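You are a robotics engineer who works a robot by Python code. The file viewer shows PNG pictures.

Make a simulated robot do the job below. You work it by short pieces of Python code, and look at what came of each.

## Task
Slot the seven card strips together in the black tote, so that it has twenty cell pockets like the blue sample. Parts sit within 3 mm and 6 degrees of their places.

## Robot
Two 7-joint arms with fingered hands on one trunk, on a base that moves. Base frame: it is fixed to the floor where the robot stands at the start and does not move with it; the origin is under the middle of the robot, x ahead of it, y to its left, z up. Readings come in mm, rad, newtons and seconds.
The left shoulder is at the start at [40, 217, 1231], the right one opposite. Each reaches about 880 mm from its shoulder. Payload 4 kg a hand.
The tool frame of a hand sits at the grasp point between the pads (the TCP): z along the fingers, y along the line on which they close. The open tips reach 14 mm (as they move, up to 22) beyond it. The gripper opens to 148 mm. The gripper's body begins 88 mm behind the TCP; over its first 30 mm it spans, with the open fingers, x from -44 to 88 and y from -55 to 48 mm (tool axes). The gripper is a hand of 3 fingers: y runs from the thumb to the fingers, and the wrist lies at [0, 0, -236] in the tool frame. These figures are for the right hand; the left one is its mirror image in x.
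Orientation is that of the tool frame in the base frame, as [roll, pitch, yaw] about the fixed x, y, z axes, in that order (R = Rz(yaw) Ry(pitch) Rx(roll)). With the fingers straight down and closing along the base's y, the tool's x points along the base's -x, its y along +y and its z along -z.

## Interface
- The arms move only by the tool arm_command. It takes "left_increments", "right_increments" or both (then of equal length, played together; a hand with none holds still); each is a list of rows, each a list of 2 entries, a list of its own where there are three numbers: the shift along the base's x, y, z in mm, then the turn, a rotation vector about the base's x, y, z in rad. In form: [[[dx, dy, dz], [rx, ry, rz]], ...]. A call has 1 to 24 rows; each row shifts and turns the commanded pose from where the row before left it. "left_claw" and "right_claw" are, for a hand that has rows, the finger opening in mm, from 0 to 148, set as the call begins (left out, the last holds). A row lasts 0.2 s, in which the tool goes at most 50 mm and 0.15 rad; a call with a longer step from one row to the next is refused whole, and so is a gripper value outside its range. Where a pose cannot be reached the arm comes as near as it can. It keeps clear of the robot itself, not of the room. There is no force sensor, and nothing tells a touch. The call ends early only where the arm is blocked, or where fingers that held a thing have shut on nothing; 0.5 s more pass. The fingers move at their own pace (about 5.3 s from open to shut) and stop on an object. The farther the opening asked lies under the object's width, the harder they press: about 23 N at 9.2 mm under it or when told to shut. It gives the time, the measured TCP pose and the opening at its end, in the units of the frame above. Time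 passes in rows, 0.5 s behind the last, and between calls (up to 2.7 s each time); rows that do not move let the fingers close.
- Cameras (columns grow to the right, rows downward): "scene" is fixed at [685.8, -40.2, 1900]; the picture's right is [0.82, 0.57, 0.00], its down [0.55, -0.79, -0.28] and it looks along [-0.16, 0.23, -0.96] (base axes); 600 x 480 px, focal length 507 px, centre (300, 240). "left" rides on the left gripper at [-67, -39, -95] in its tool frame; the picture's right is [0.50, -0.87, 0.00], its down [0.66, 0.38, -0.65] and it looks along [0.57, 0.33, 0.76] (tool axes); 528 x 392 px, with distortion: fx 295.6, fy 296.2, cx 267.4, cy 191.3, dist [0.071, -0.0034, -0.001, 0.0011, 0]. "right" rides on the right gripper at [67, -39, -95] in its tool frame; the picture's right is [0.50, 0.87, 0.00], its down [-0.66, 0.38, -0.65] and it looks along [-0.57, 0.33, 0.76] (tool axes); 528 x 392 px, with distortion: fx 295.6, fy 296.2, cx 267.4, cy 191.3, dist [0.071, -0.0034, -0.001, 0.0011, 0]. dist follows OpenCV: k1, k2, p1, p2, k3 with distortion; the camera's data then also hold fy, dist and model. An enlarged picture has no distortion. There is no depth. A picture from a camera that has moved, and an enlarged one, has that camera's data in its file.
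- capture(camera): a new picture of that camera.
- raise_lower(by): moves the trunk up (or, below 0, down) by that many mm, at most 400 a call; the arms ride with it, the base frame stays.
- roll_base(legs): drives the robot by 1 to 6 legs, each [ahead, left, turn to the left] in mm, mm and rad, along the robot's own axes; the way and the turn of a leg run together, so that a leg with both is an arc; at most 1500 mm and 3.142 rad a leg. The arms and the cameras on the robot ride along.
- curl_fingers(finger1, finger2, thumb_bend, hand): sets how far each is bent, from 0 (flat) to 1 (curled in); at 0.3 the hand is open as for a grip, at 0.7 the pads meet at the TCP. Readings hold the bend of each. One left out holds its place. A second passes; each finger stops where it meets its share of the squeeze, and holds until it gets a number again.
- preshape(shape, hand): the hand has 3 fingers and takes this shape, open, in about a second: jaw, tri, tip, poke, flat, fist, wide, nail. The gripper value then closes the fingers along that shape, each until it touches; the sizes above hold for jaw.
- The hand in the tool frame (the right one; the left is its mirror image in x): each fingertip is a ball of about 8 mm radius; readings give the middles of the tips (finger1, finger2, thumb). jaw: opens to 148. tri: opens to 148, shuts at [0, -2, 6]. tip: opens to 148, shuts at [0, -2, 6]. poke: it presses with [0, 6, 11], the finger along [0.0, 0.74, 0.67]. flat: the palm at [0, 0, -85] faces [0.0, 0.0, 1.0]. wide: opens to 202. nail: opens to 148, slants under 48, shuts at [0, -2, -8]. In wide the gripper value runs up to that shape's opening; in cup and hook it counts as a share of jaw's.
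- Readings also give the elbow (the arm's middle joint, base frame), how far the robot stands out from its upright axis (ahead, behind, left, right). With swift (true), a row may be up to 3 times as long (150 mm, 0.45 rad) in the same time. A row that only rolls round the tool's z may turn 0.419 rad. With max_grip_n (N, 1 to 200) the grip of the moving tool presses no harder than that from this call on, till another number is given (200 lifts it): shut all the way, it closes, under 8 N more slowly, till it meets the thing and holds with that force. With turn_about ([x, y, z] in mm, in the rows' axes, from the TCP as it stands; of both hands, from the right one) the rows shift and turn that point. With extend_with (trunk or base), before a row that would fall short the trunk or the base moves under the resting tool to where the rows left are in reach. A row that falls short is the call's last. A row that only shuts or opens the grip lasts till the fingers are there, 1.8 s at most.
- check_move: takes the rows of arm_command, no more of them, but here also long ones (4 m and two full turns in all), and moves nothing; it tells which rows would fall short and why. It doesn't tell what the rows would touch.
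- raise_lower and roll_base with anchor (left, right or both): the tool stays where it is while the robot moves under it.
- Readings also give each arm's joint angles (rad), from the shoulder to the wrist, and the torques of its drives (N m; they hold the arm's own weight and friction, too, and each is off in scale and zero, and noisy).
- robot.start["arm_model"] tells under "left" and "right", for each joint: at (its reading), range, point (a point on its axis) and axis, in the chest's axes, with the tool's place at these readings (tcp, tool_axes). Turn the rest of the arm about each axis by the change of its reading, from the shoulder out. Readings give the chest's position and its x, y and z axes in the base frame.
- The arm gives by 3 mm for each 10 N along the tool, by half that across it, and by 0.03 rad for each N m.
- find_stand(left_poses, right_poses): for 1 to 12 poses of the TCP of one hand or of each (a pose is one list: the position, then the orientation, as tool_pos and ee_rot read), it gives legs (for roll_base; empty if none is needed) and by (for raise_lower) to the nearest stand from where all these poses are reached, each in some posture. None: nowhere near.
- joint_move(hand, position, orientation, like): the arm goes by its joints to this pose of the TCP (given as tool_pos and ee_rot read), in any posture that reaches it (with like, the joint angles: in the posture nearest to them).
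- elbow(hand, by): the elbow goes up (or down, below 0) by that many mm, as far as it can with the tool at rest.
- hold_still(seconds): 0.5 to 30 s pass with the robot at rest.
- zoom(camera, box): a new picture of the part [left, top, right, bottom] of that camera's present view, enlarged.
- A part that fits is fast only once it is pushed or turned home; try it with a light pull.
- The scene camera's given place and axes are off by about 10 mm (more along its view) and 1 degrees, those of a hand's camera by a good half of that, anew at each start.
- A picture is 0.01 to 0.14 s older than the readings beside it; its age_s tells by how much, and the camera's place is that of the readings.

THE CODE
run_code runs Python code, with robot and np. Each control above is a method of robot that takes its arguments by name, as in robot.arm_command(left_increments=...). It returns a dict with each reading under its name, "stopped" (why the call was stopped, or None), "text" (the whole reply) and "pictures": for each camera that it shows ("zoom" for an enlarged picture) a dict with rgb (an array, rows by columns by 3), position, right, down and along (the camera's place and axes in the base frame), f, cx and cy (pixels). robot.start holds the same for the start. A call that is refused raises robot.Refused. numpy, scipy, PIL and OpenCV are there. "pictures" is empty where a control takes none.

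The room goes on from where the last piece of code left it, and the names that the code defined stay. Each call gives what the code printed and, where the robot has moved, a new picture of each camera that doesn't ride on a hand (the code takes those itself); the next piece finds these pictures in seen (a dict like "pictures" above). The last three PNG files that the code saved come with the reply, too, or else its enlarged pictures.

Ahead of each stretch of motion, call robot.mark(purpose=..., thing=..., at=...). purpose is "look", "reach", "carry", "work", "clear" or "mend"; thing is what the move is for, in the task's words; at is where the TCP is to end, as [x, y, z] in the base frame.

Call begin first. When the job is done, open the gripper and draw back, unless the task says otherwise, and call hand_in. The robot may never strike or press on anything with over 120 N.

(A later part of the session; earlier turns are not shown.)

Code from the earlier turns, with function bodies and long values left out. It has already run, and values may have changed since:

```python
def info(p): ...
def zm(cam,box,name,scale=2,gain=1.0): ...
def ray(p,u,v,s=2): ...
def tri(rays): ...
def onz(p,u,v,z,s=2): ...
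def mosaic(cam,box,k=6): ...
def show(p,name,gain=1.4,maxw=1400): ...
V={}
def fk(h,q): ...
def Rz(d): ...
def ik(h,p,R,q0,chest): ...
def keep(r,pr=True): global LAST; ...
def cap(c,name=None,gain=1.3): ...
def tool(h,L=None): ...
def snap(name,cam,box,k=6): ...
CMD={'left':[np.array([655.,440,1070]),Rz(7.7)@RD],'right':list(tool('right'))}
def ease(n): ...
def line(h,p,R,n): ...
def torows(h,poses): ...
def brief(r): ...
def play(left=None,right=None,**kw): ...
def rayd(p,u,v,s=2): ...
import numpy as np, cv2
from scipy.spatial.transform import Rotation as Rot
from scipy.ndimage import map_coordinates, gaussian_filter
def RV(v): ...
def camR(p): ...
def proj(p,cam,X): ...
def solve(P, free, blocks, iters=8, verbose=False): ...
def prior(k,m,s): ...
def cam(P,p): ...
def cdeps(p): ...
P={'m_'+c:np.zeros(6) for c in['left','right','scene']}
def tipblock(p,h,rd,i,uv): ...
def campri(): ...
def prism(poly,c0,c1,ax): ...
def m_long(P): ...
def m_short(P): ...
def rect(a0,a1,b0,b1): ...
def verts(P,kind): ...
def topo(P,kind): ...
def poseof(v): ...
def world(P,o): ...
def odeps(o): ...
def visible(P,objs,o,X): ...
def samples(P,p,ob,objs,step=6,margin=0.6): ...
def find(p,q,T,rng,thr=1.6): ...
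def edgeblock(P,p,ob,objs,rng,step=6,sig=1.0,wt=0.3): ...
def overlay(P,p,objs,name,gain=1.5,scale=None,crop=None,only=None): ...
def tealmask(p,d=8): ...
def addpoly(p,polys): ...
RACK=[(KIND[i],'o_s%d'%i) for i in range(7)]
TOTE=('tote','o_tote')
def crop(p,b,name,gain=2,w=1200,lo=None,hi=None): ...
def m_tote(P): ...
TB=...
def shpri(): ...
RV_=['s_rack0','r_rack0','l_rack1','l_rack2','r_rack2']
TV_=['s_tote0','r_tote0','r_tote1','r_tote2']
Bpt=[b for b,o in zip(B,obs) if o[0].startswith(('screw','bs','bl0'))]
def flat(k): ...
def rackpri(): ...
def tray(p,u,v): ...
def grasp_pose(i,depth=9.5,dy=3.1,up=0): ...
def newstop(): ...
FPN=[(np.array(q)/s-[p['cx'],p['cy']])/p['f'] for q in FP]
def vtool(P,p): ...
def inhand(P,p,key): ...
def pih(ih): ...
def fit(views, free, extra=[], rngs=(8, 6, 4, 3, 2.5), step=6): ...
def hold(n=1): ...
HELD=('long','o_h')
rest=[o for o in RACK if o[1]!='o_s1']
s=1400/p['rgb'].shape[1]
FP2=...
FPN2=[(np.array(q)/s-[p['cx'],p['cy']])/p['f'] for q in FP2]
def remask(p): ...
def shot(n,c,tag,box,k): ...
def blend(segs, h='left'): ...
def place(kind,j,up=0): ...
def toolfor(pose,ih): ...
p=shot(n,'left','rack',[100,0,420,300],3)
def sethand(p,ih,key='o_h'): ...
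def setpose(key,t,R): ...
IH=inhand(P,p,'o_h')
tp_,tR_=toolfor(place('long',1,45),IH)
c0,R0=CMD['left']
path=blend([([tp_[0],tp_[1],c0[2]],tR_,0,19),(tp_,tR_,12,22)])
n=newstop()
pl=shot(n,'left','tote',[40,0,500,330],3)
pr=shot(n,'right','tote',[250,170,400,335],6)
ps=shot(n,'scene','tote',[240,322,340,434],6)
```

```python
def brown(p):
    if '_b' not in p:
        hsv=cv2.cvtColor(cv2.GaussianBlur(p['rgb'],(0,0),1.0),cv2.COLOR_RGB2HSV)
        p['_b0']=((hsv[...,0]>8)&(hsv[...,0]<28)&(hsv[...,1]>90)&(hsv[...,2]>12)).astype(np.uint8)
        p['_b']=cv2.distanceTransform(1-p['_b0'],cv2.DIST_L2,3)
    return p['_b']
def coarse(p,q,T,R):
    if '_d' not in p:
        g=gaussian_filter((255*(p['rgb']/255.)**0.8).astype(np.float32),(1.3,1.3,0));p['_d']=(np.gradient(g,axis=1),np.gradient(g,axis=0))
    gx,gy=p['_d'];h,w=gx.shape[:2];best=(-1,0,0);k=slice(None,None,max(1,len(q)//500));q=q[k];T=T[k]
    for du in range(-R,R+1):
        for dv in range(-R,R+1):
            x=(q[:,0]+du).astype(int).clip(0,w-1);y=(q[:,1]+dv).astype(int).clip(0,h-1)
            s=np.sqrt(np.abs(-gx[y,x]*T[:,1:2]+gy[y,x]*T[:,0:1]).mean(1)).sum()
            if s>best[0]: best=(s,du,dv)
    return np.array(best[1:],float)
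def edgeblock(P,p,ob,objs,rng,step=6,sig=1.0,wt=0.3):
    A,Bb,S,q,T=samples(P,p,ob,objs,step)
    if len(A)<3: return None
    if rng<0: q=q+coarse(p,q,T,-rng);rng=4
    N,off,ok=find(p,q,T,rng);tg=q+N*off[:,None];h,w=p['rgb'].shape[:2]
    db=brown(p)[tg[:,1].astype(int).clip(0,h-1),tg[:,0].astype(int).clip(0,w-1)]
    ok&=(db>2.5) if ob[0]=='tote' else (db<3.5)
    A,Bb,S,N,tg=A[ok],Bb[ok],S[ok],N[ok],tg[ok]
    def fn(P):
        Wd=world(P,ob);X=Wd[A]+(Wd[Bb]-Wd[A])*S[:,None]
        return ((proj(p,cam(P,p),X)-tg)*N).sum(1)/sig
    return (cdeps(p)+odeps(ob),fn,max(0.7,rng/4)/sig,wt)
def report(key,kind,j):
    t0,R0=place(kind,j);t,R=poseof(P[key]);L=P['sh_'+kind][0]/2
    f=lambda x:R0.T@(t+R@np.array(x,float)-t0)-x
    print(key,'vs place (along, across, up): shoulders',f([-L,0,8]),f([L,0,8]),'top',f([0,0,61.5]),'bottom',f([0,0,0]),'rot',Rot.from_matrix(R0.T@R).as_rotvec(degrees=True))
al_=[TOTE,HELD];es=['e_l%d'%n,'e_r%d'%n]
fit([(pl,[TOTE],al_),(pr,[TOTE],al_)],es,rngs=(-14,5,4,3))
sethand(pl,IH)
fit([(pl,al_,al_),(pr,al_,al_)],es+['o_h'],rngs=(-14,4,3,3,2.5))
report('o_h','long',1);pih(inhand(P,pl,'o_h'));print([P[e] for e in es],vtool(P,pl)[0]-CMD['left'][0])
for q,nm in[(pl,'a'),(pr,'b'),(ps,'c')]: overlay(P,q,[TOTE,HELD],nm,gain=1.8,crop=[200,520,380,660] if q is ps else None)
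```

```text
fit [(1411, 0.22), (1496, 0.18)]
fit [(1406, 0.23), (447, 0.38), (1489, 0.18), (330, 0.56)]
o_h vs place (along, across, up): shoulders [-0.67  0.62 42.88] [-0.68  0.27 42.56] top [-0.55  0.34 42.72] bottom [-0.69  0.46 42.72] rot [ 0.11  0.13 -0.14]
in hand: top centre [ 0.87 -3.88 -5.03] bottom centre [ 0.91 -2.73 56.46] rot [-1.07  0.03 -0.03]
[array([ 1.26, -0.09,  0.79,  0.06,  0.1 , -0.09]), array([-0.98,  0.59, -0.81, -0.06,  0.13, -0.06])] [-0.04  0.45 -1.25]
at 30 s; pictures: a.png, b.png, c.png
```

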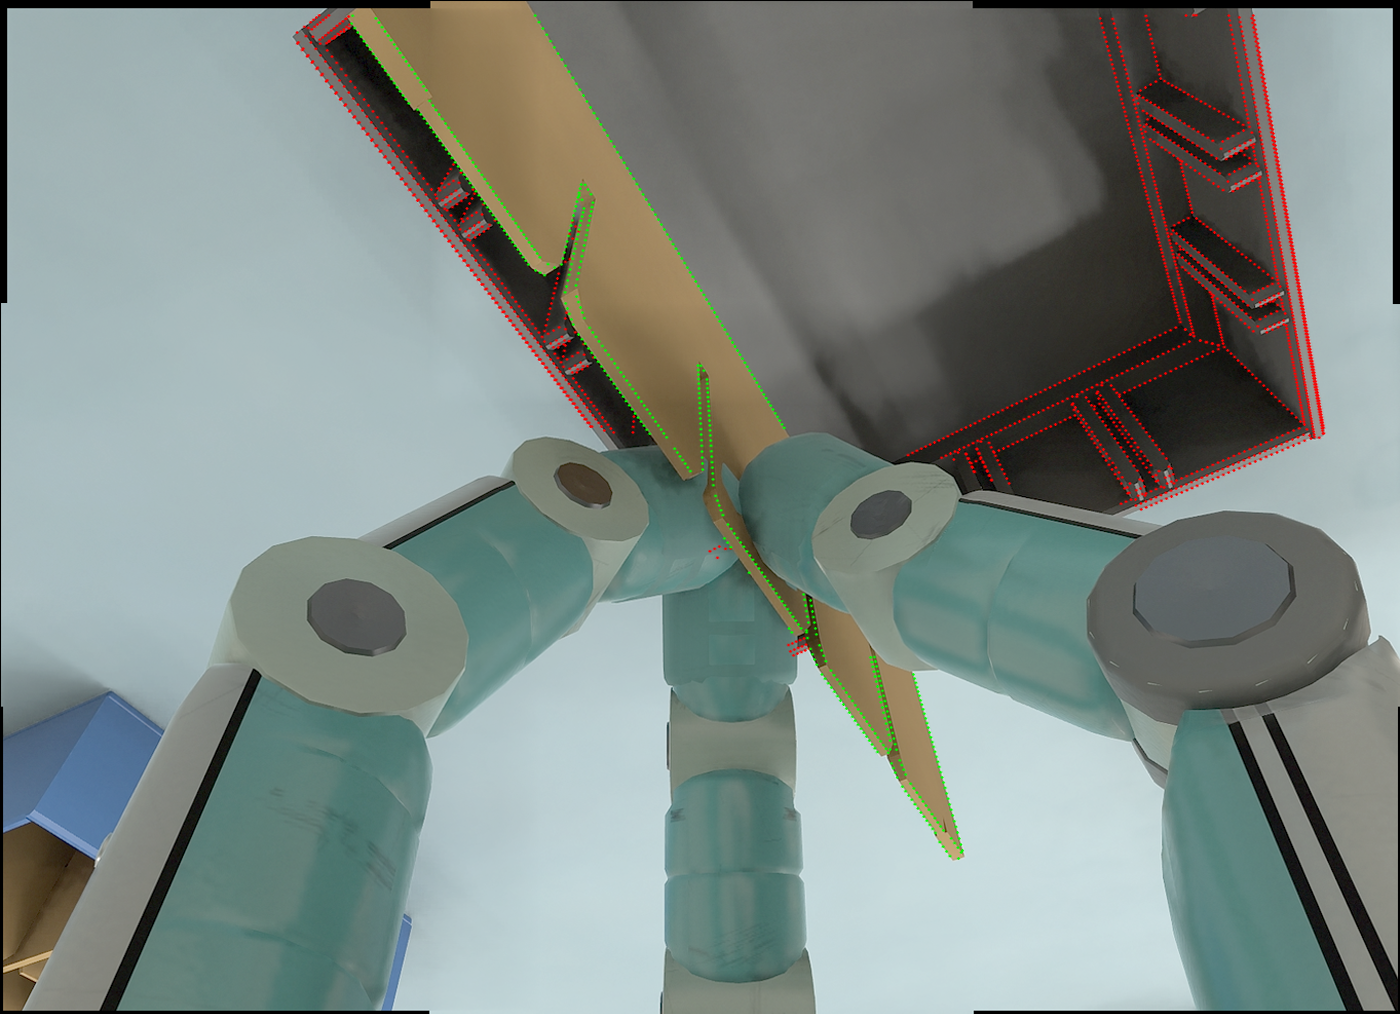

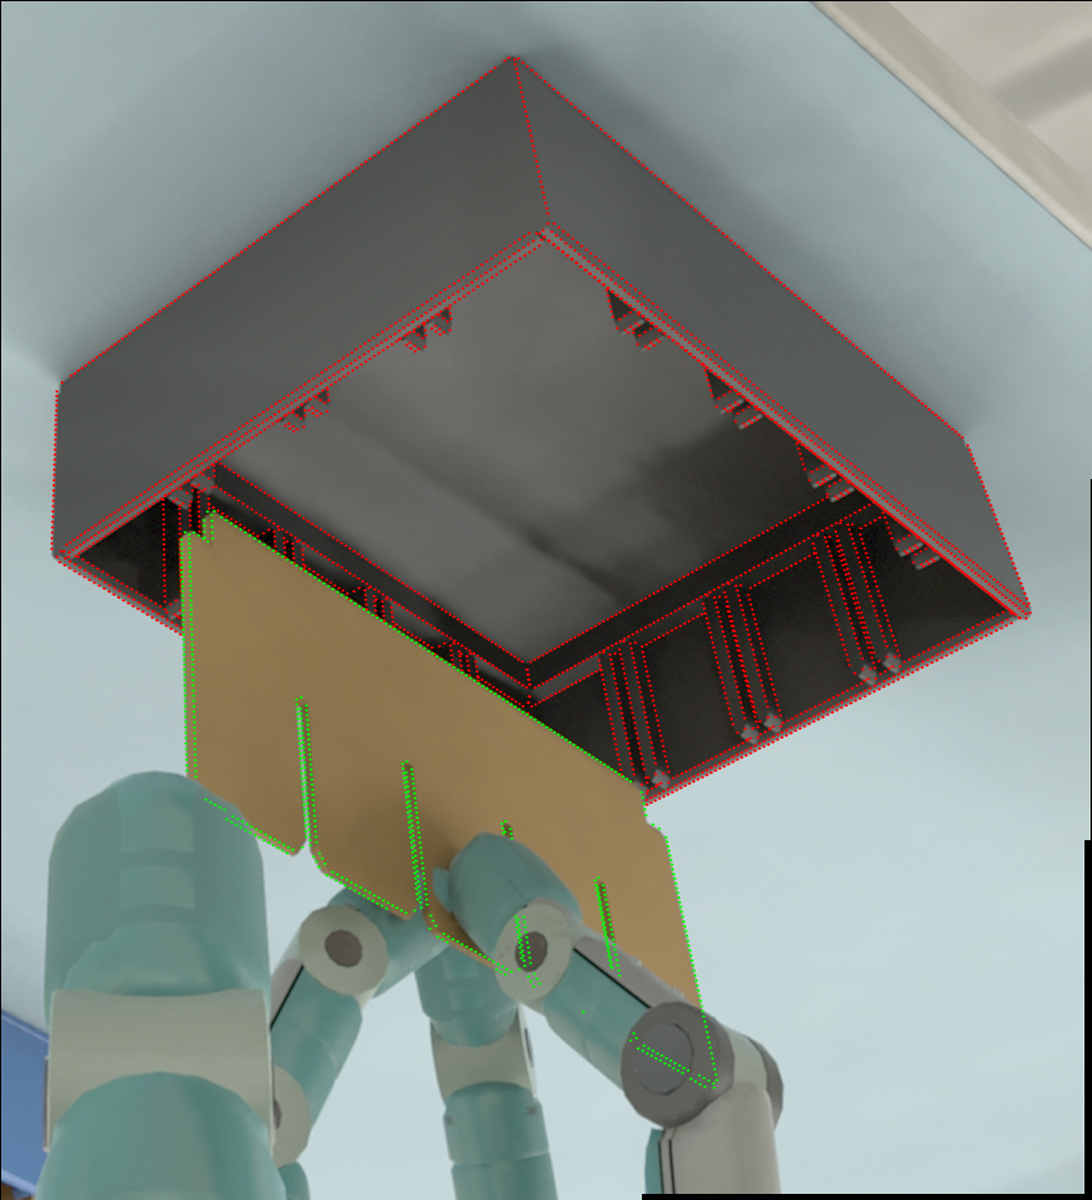

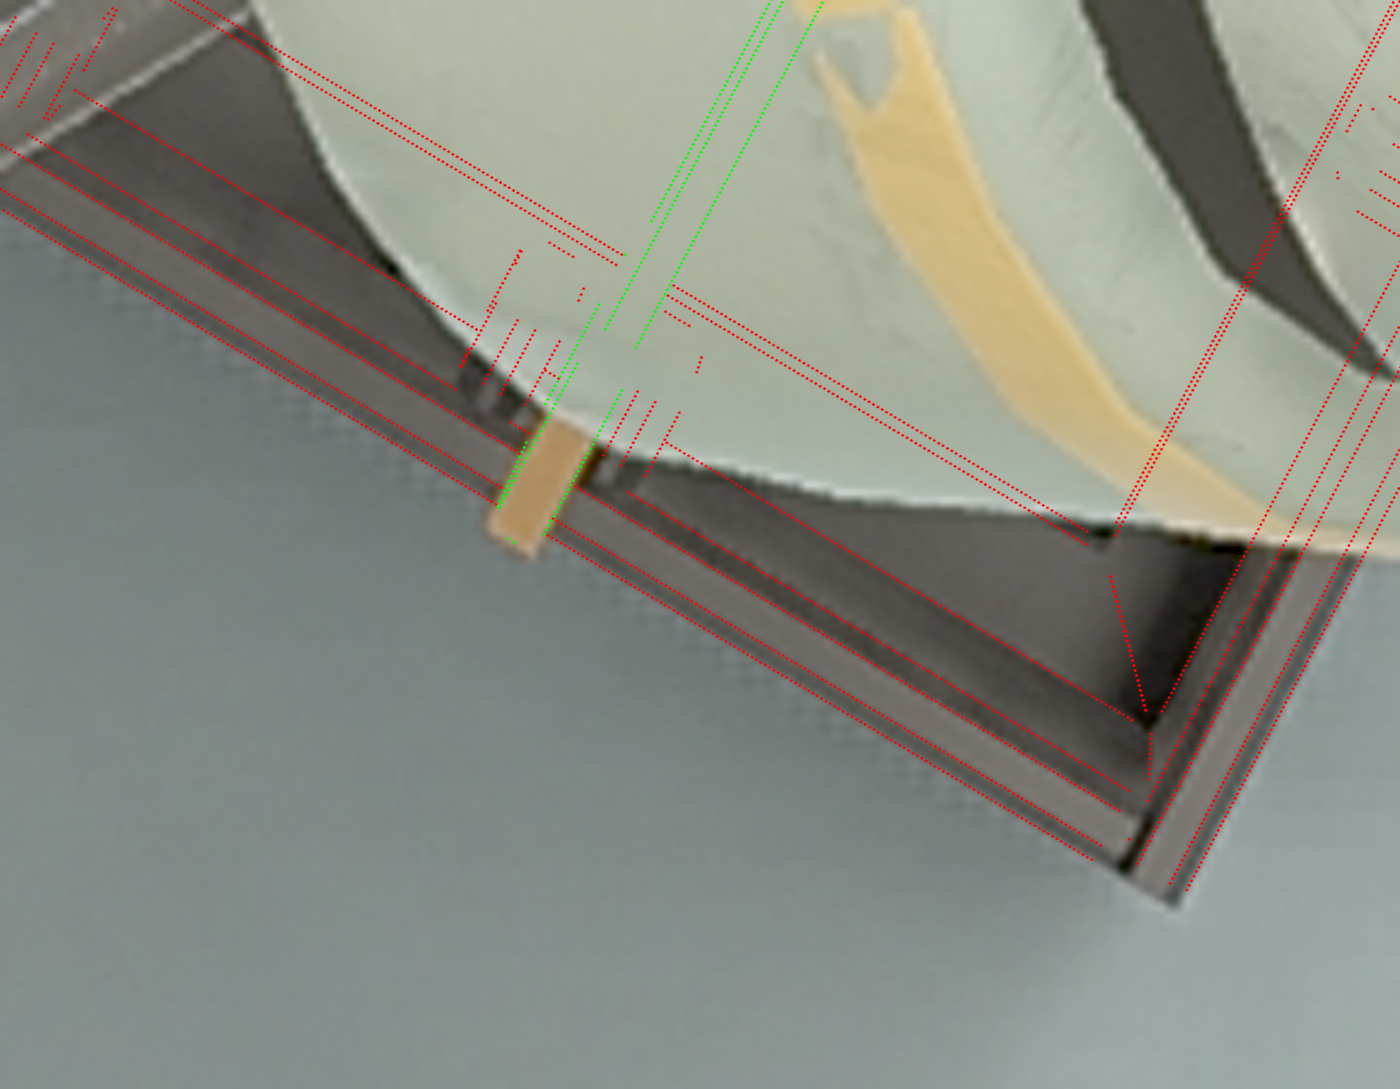

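```python
P['o_h6']=P['o_h'].copy();H6=('long','o_h6')
GV=[(V[k],RACK,RACK) for k in RV_+['l_rack3']]+[(V[k],[TOTE],[TOTE]) for k in TV_]+[(pl,[TOTE,H6],[TOTE,H6]),(pr,[TOTE,H6],[TOTE,H6]),(V['l_rack5'],[rest[0]]+rest[2:],rest)]
fr=[k for k in P if (not k.startswith('p_') or k[2:].startswith(('screw','bs','bl0'))) and k not in('o_h','e_l4')]
fit(GV,fr,Bpt+TB+shpri()+rackpri()+[flat('o_tote')],rngs=(4,4,3,3,3,2.5,2.5))
for k in fr:
    if not k.startswith('p_'): print(k,P[k])
P['o_h']=P['o_h6'].copy()
report('o_h','long',1);pih(inhand(P,pl,'o_h'))
overlay(P,pr,[TOTE,HELD],'a',gain=1.8,crop=[110,370,620,920]);overlay(P,pl,[TOTE,HELD],'b',gain=1.5,crop=[280,0,1000,880]);
```

```text
fit [(199, 0.19), (248, 0.13), (209, 0.14), (185, 0.16), (169, 0.15), (215, 0.17), (159, 0.09), (282, 0.27), (294, 0.43), (258, 0.34), (152, 0.29), (152, 0.29), (154, 0.44), (35, 0.2), (206, 0.05), (274, 0.31), (328, 0.16), (344, 0.09), (331, 0.07), (414, 0.1), (253, 0.05), (233, 0.09), (364, 0.27), (321, 0.13), (223, 0.19), (174, 0.2), (221, 0.13), (48, 0.05), (250, 0.22), (71, 0.71), (42, 0.74), (10, 0.46), (190, 0.18), (382, 0.4), (279, 0.22), (233, 0.17), (165, 0.23), (82, 0.08), (21, 0.11), (1890, 0.14), (2214, 0.19), (1427, 0.39), (2116, 0.17), (1405, 0.17), (456, 0.32), (1493, 0.18), (327, 0.43), (247, 0.12), (219, 0.11), (149, 0.1), (51, 0.13), (9, 0.07)]
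m_left [-4.4   0.2   5.15  0.35 -0.22  0.44]
m_right [-1.22 -5.87 -2.4   0.06 -0.11 -0.04]
m_scene [-3.76 -2.56 -2.52 -0.58 -0.02  0.04]
e_scene [-0. -0.  0. -0. -0. -0.]
e_r0 [-0.22 -0.49  0.34  0.03  0.04  0.01]
e_r1 [-0.39  0.43  0.03 -0.06 -0.12  0.06]
e_r2 [ 0.62 -0.28  0.09  0.05  0.07 -0.02]
e_l0 [0. 0. 0. 0. 0. 0.]
e_l1 [ 0.25 -0.45 -0.35  0.04  0.02  0.03]
e_l2 [-0.31  0.3   0.09  0.02  0.04  0.05]
rt [8.05]
pitch [28.01 28.01]
sh_long [139.    61.73   1.32   1.99   2.53  31.87   2.22   3.11   6.01   8.31   7.5 ]
sh_short [111.02  61.61   2.06   2.81  31.05   2.06   2.48   6.07   7.98]
sh_tote [117.99 146.01  44.1    3.02   4.47   2.91   2.67  44.1    1.84   5.04   9.29   2.24   0.74   1.36   0.79   2.66]
o_s0 [667.57 400.5  858.75   1.74  -0.     7.8 ]
o_s1 [663.2  432.09 858.75  -1.72  -0.01   7.81]
o_s2 [658.99 463.89 858.67  -1.64   0.     7.81]
o_s3 [654.57 495.85 858.74  -1.54   0.03   7.84]
o_s4 [650.24 527.62 858.76   2.1    0.     7.83]
o_s5 [645.98 558.94 858.66  -1.7   -0.01   7.81]
o_s6 [641.56 591.   858.75   2.08   0.     7.83]
o_tote [663.07 -47.4  851.26   0.01  -0.     5.73]
e_l3 [-0.26 -0.39 -0.19 -0.   -0.01 -0.  ]
e_r3 [0. 0. 0. 0. 0. 0.]
e_r4 [0. 0. 0. 0. 0. 0.]
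e_l5 [ 0.39  0.4   0.    0.08 -0.1  -0.05]
e_r5 [0. 0. 0. 0. 0. 0.]
e_l6 [ 0.65  0.    0.62  0.07  0.09 -0.07]
e_r6 [-0.72  0.48 -0.64 -0.05  0.11 -0.04]
o_h6 [691.36 -43.84 896.14   0.11   0.12 -84.44]
o_h vs place (along, across, up): shoulders [-0.71  0.7  42.76] [-0.71  0.29 42.49] top [-0.61  0.4  42.63] bottom [-0.73  0.51 42.63] rot [ 0.11  0.11 -0.17]
in hand: top centre [ 1.09 -3.45 -4.84] bottom centre [ 1.09 -2.31 56.65] rot [-1.06 -0.   -0.02]
at 30 s; pictures: a.png, b.png
```

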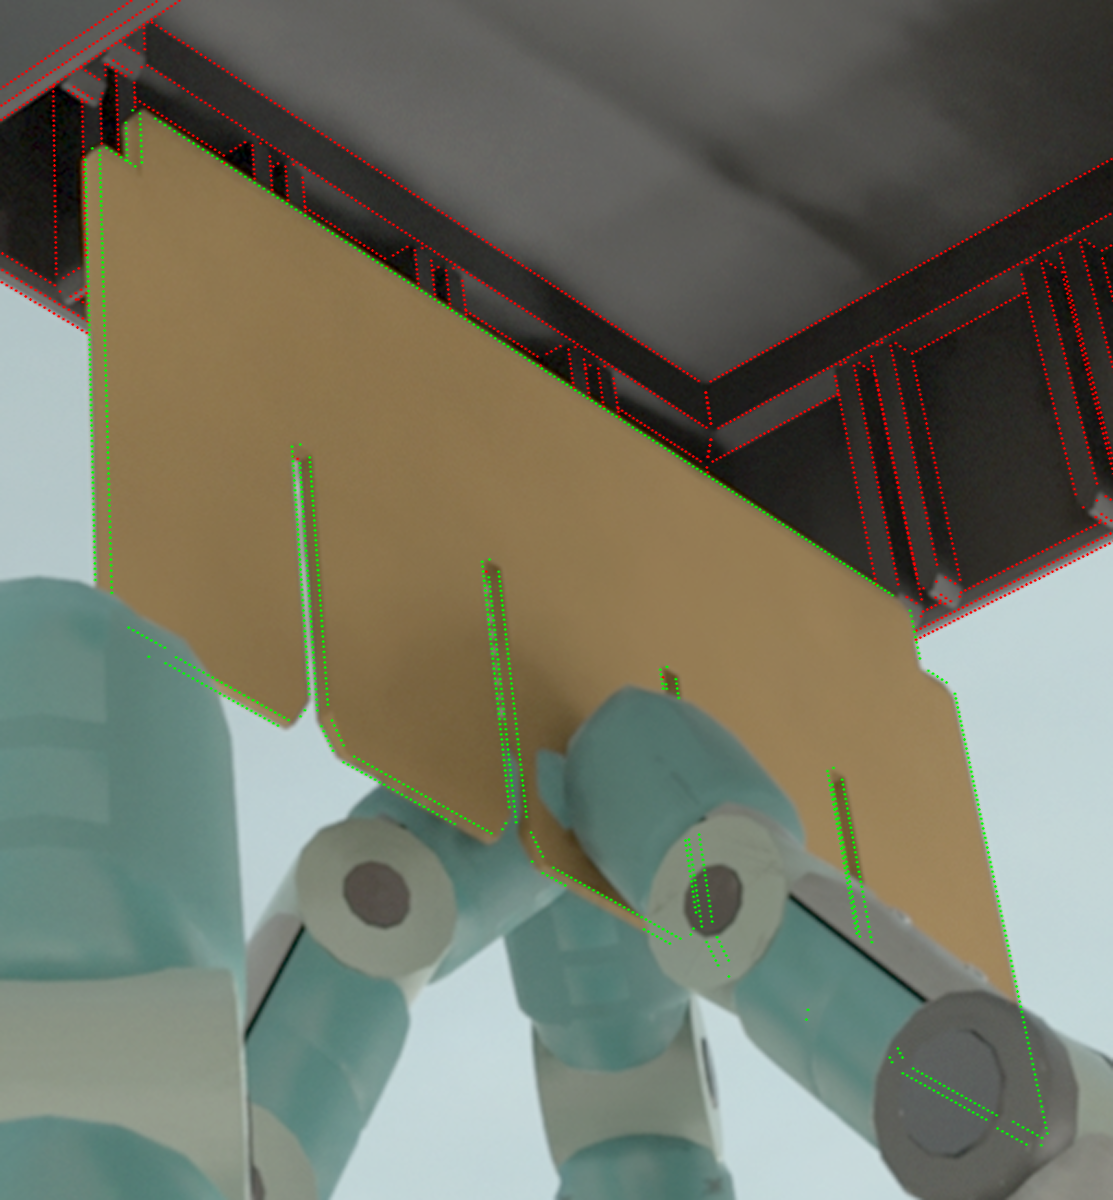

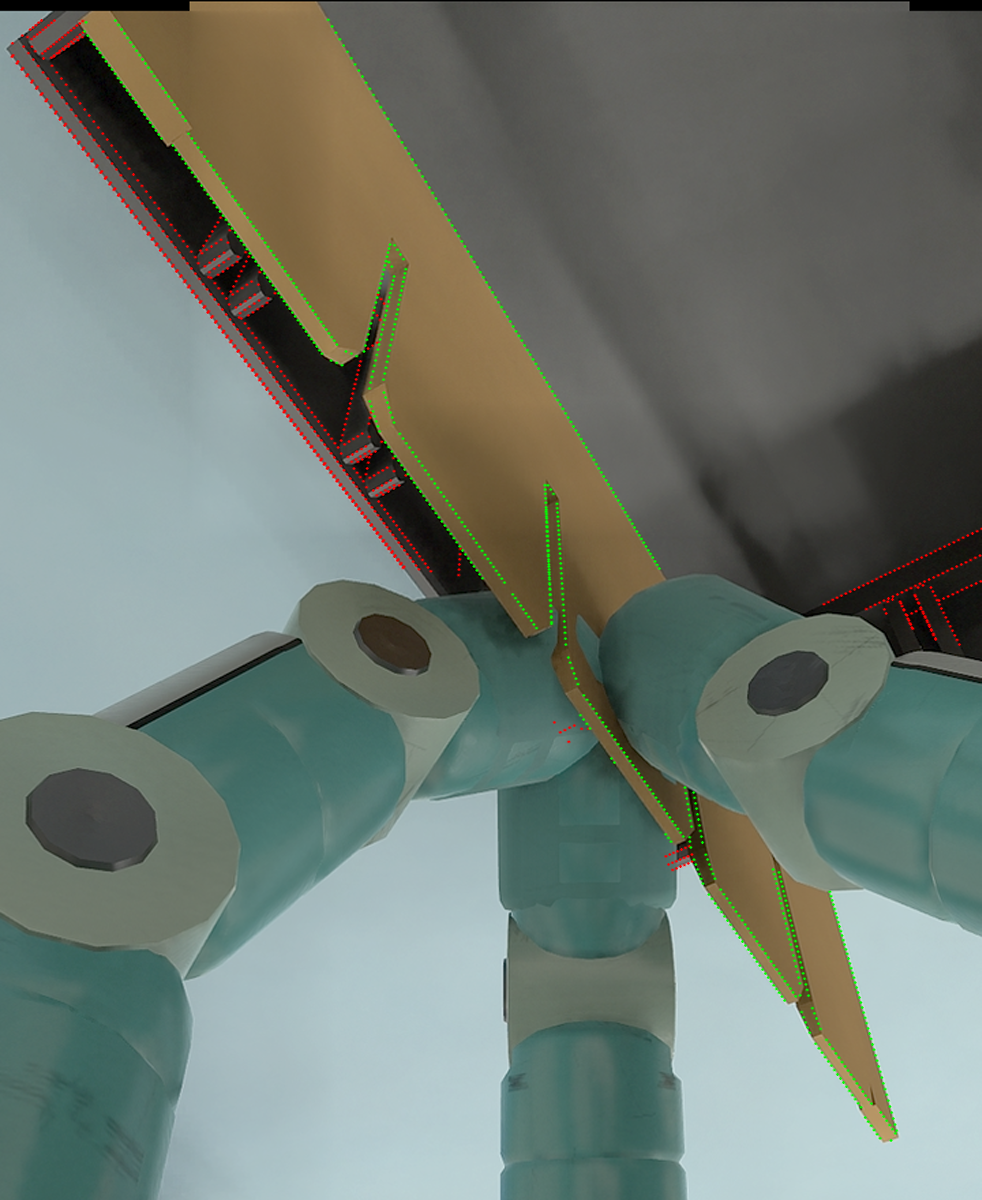

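```python
P['sh_long'][[1,2,5,9]]=[62,1.4,31.6,8.1]
def cmdih(key='o_h'):
    t,R=poseof(P[key]);c,Rc=CMD['left'];return Rc.T@(t-c),Rc.T@R
def tocmd(kind,j,up,ih): return toolfor(place(kind,j,up),ih)
DONE=[]
def look(kind,j,held=True,ih=None,pics='ab',movetote=False):
    global pl,pr,n
    er=P['e_'+pr['stop']].copy();prev=pr
    n=newstop()
    pl=shot(n,'left','tote',[90,0,480,300],3);pr=shot(n,'right','tote',[250,170,400,345],6)
    H=[(kind,'o_h')] if held else [];fx=[TOTE]+DONE;al_=fx+H;es=['e_l%d'%n,'e_r%d'%n]
    if held: c,Rc=CMD['left'];setpose('o_h',c+Rc@ih[0],Rc@ih[1])
    fit([(pl,fx,al_),(pr,fx,al_)],es,rngs=(-12,5,4,3))
    if held:
        fit([(pl,al_,al_),(pr,al_,al_)],es+['o_h'],rngs=(-14,4,3,3,2.5))
        report('o_h',kind,j);pih(inhand(P,pl,'o_h'))
    print('cam dev',[P[e] for e in es],'tcp-cmd',vtool(P,pl)[0]-CMD['left'][0])
    for q,nm in[(pl,'a'),(pr,'b')]:
        if nm in pics: overlay(P,q,al_,nm,gain=1.8,only=(H+DONE) or al_,scale=1.1)
CI=cmdih()
path=[tocmd('long',1,u,CI) for u in (41,38.5,36,34,32,29.5,27,25)]
r=play(path)
look('long',1,ih=CI)
```

```text
t 31.9 stopped None pos [694.  -45.7 935.9] err [-1.04  0.23 -0.61] rot err deg [-0.02  0.25  0.23] gap 2.5 tips [[-6.1, 3.6, 5.3], [6.1, 4.0, 5.4], [0.4, -8.4, 5.0]] bend [0.71, 0.71, 0.69]
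  q [1.625, 0.096, -1.831, 1.569, -1.955, 1.564, -2.04] tau [19.56, -0.44, 6.11, -1.26, -0.04, -0.06, 0.01] chest [235.6, -2.4, 1230.6]
fit [(1171, 0.14), (1246, 0.19)]
fit [(1167, 0.15), (460, 0.54), (1242, 0.19), (294, 0.45)]
o_h vs place (along, across, up): shoulders [-0.14  0.29 25.21] [-0.14  0.32 25.21] top [-0.14  0.76 25.21] bottom [-0.14  0.24 25.21] rot [-0.49  0.    0.01]
in hand: top centre [ 1.   -3.47 -4.76] bottom centre [ 1.09 -2.45 56.73] rot [-0.95  0.08  0.32]
cam dev [array([-0.43,  0.01,  0.89, -0.01,  0.08, -0.03]), array([-0.75,  0.44, -0.51, -0.05,  0.12, -0.05])] tcp-cmd [ 0.07  0.88 -1.14]
at 32 s; pictures: scene, a.png, b.png
```

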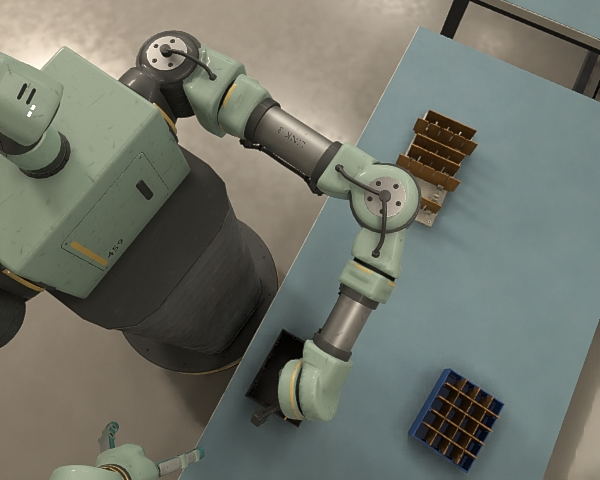

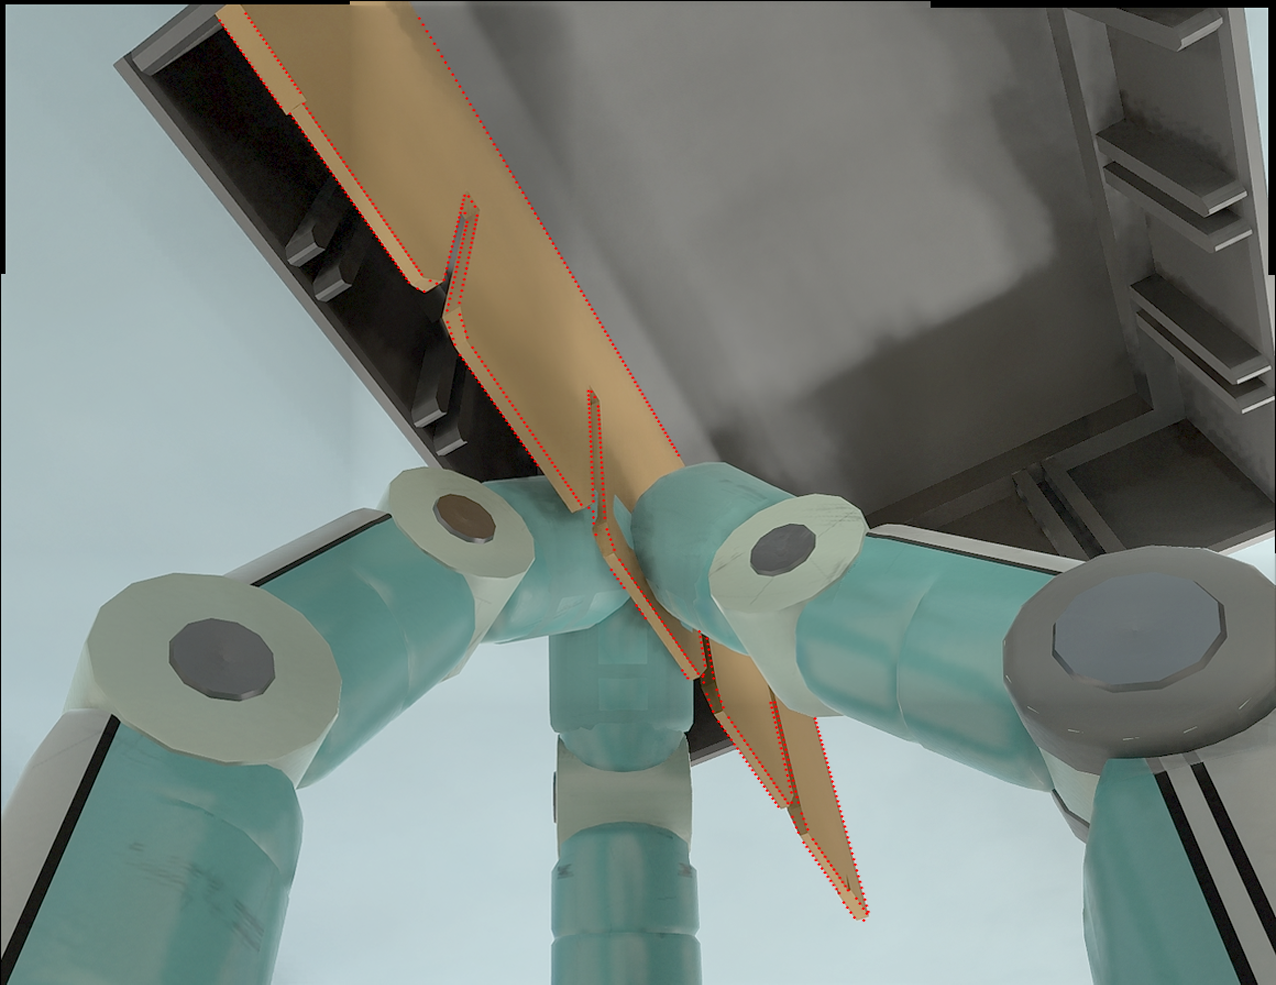

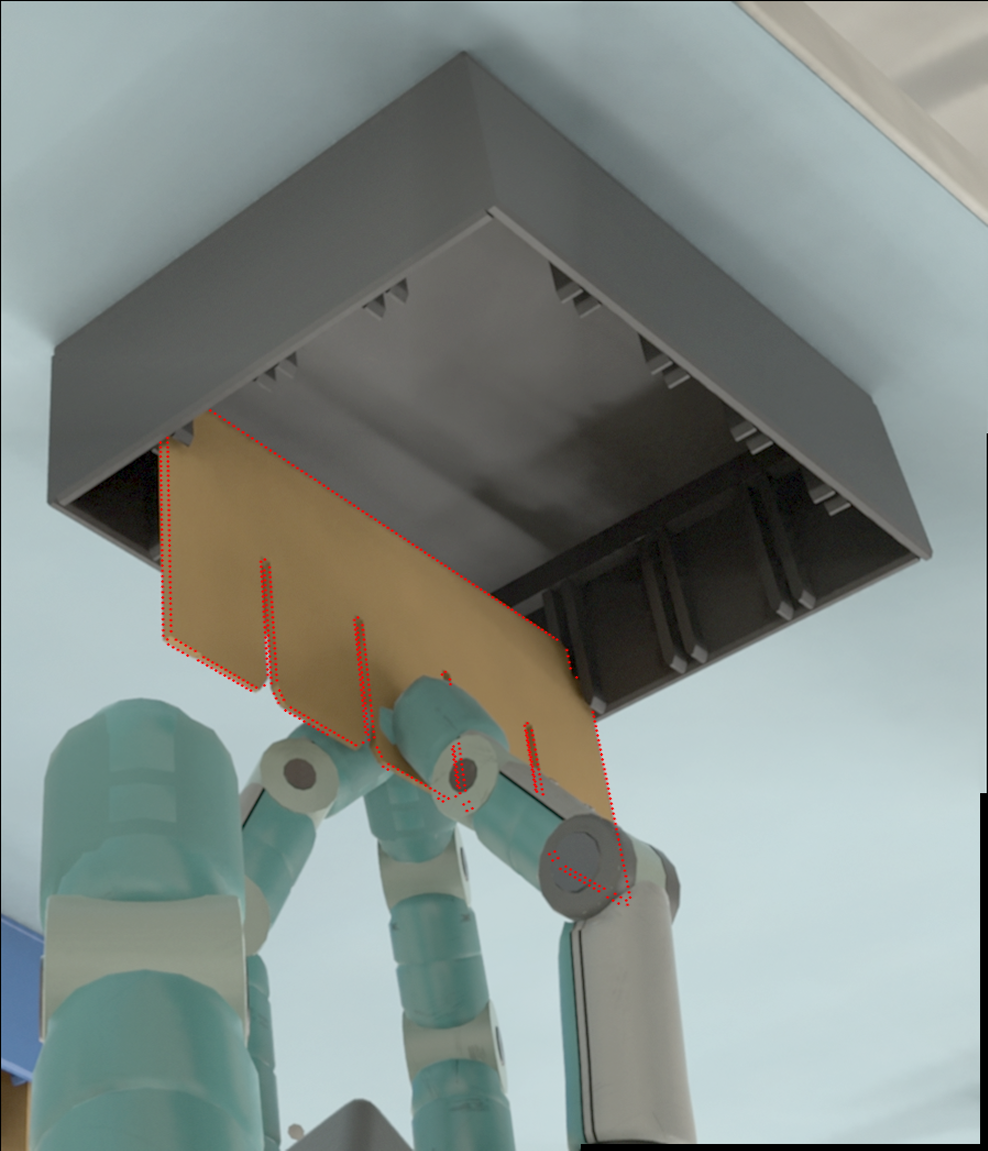

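```python
CI=cmdih()
r=play([tocmd('long',1,u,CI) for u in (22,18,13,8,4,1.5,0,-0.8)])
look('long',1,ih=CI)
```

```text
t 33.6 stopped None pos [693.2 -46.3 911.4] err [-1.12 -0.16  0.87] rot err deg [0.06 0.01 0.25] gap 2.5 tips [[-6.1, 3.6, 5.3], [6.1, 4.0, 5.4], [0.4, -8.4, 5.0]] bend [0.71, 0.71, 0.69]
  q [1.583, 0.093, -1.855, 1.569, -1.995, 1.524, -2.007] tau [18.76, 0.13, 5.73, 0.03, 0.08, -0.01, 0.02] chest [235.6, -2.4, 1230.6]
fit [(1194, 0.14), (1304, 0.21)]
fit [(1187, 0.15), (445, 0.56), (1299, 0.21), (243, 0.34)]
o_h vs place (along, across, up): shoulders [ 0.21 -0.36  1.17] [0.21 0.25 0.81] top [ 0.36 -0.63  0.99] bottom [0.19 0.04 0.99] rot [0.62 0.15 0.25]
in hand: top centre [ 0.77 -3.7  -5.36] bottom centre [ 1.17 -2.19 56.12] rot [-1.41  0.37  0.05]
cam dev [array([ 1.42, -0.25,  0.96,  0.02,  0.01, -0.  ]), array([-0.77,  0.44, -0.65, -0.04,  0.11, -0.04])] tcp-cmd [-0.3   0.7   0.06]
at 34 s; pictures: scene, a.png, b.png
```

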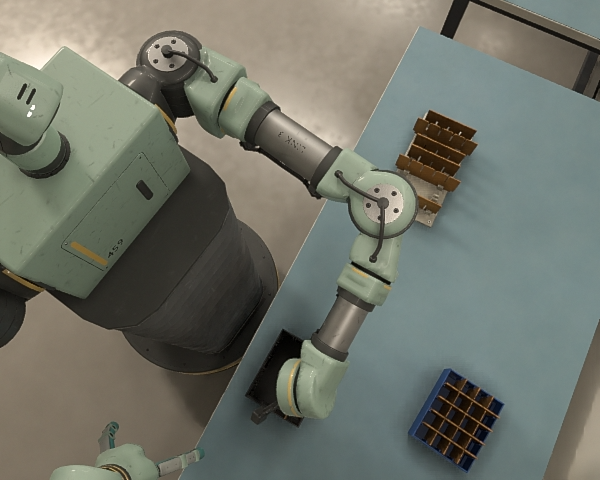

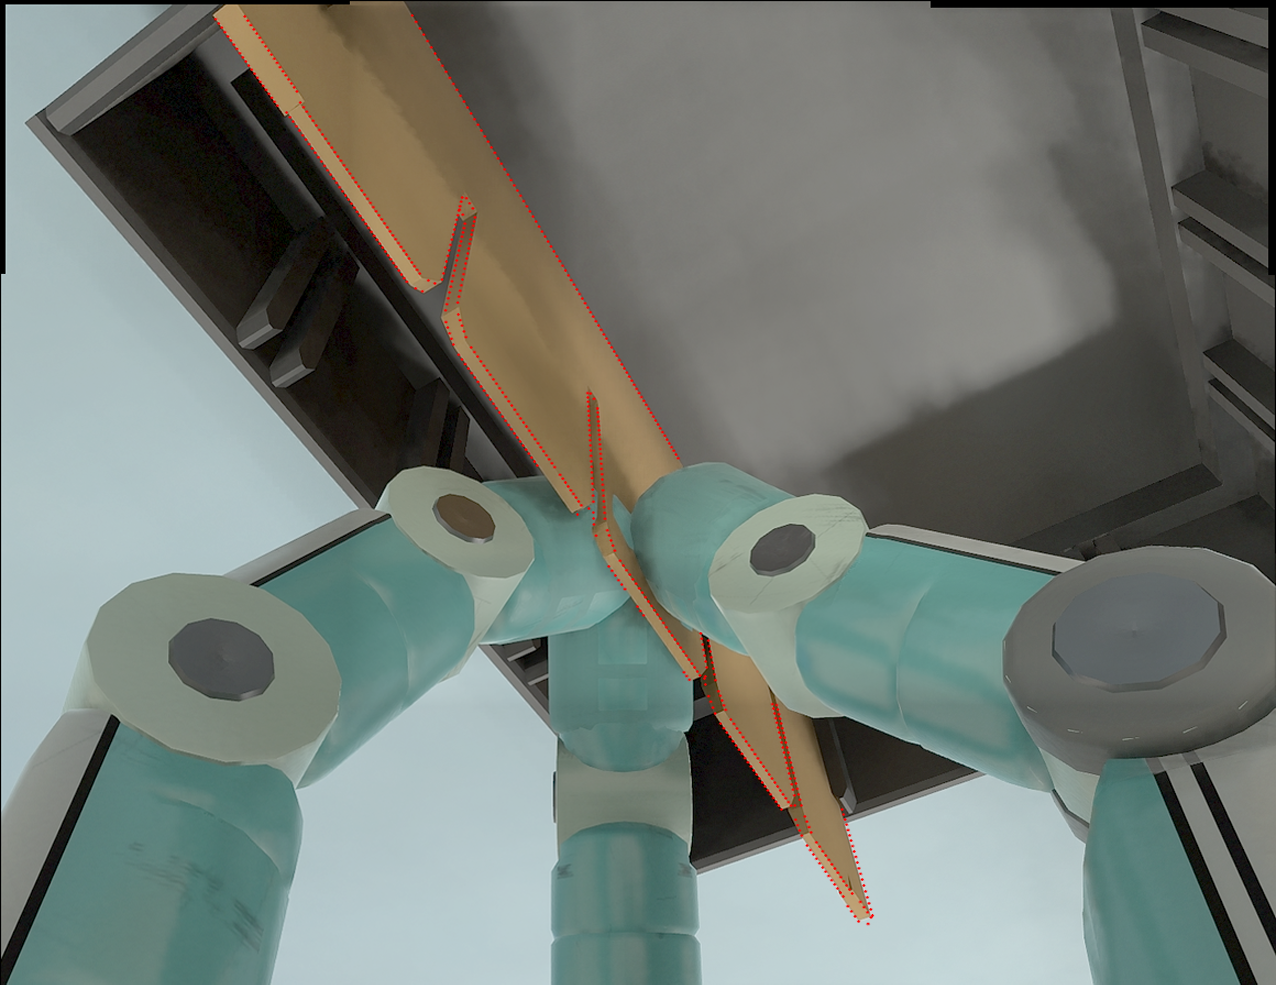

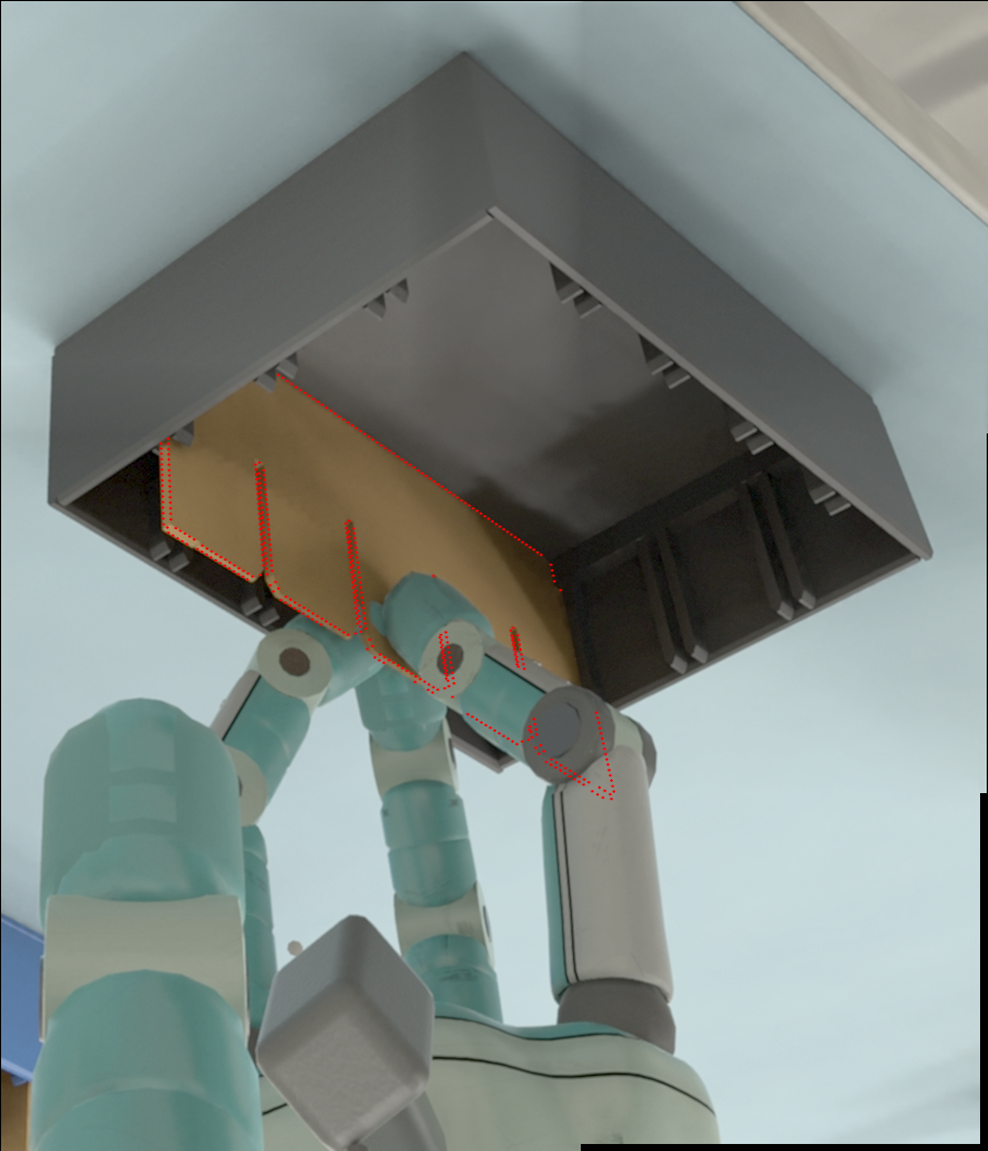

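```python
P['o_blue']=np.array([966.3,71.8,P['o_tote'][2],0,0,1.5])
def sub(kind,j,parent='o_blue'):
    def f(P):
        t,R=poseof(P[parent]);fl=P['sh_tote'][11]
        if kind=='long': return t+R@[28*j,0,fl+P['bup'][0]],R@Rz(-90)
        return t+R@[0,28*j,fl+P['bup'][1]],R
    return (kind,[parent,'bup'],f)
P['bup']=np.array([.5,.5])
BL=[('tote','o_blue')]+[sub('long',j) for j in(-1,0,1)]+[sub('short',j) for j in(-1.5,-.5,.5,1.5)]
bv=['s_blue0','r_blue0','r_blue1','r_blue2']
fit([(V[k],BL,BL) for k in bv],['o_blue','bup'],[flat('o_blue')],rngs=(6,5,4,3,2.5,2.5))
print(P['o_blue'],P['bup'])
overlay(P,V['r_blue1'],BL,'a');
```

```text
fit [(1538, 0.12), (173, 0.25), (178, 0.25), (194, 0.23), (168, 0.24), (167, 0.27), (162, 0.26), (163, 0.23), (519, 0.42), (149, 0.45), (125, 0.48), (126, 0.44), (85, 0.32), (84, 0.33), (82, 0.33), (82, 0.32), (635, 1.11), (164, 1.88), (160, 1.65), (150, 1.95), (124, 0.95), (119, 1.2), (118, 1.4), (119, 1.5), (351, 0.35), (107, 0.41), (116, 0.49), (119, 0.48), (114, 0.35), (112, 0.41), (109, 0.4), (61, 0.33)]
[967.03  71.16 851.47   0.01  -0.01   1.27] [-0.    0.28]
at 34 s; pictures: a.png
```

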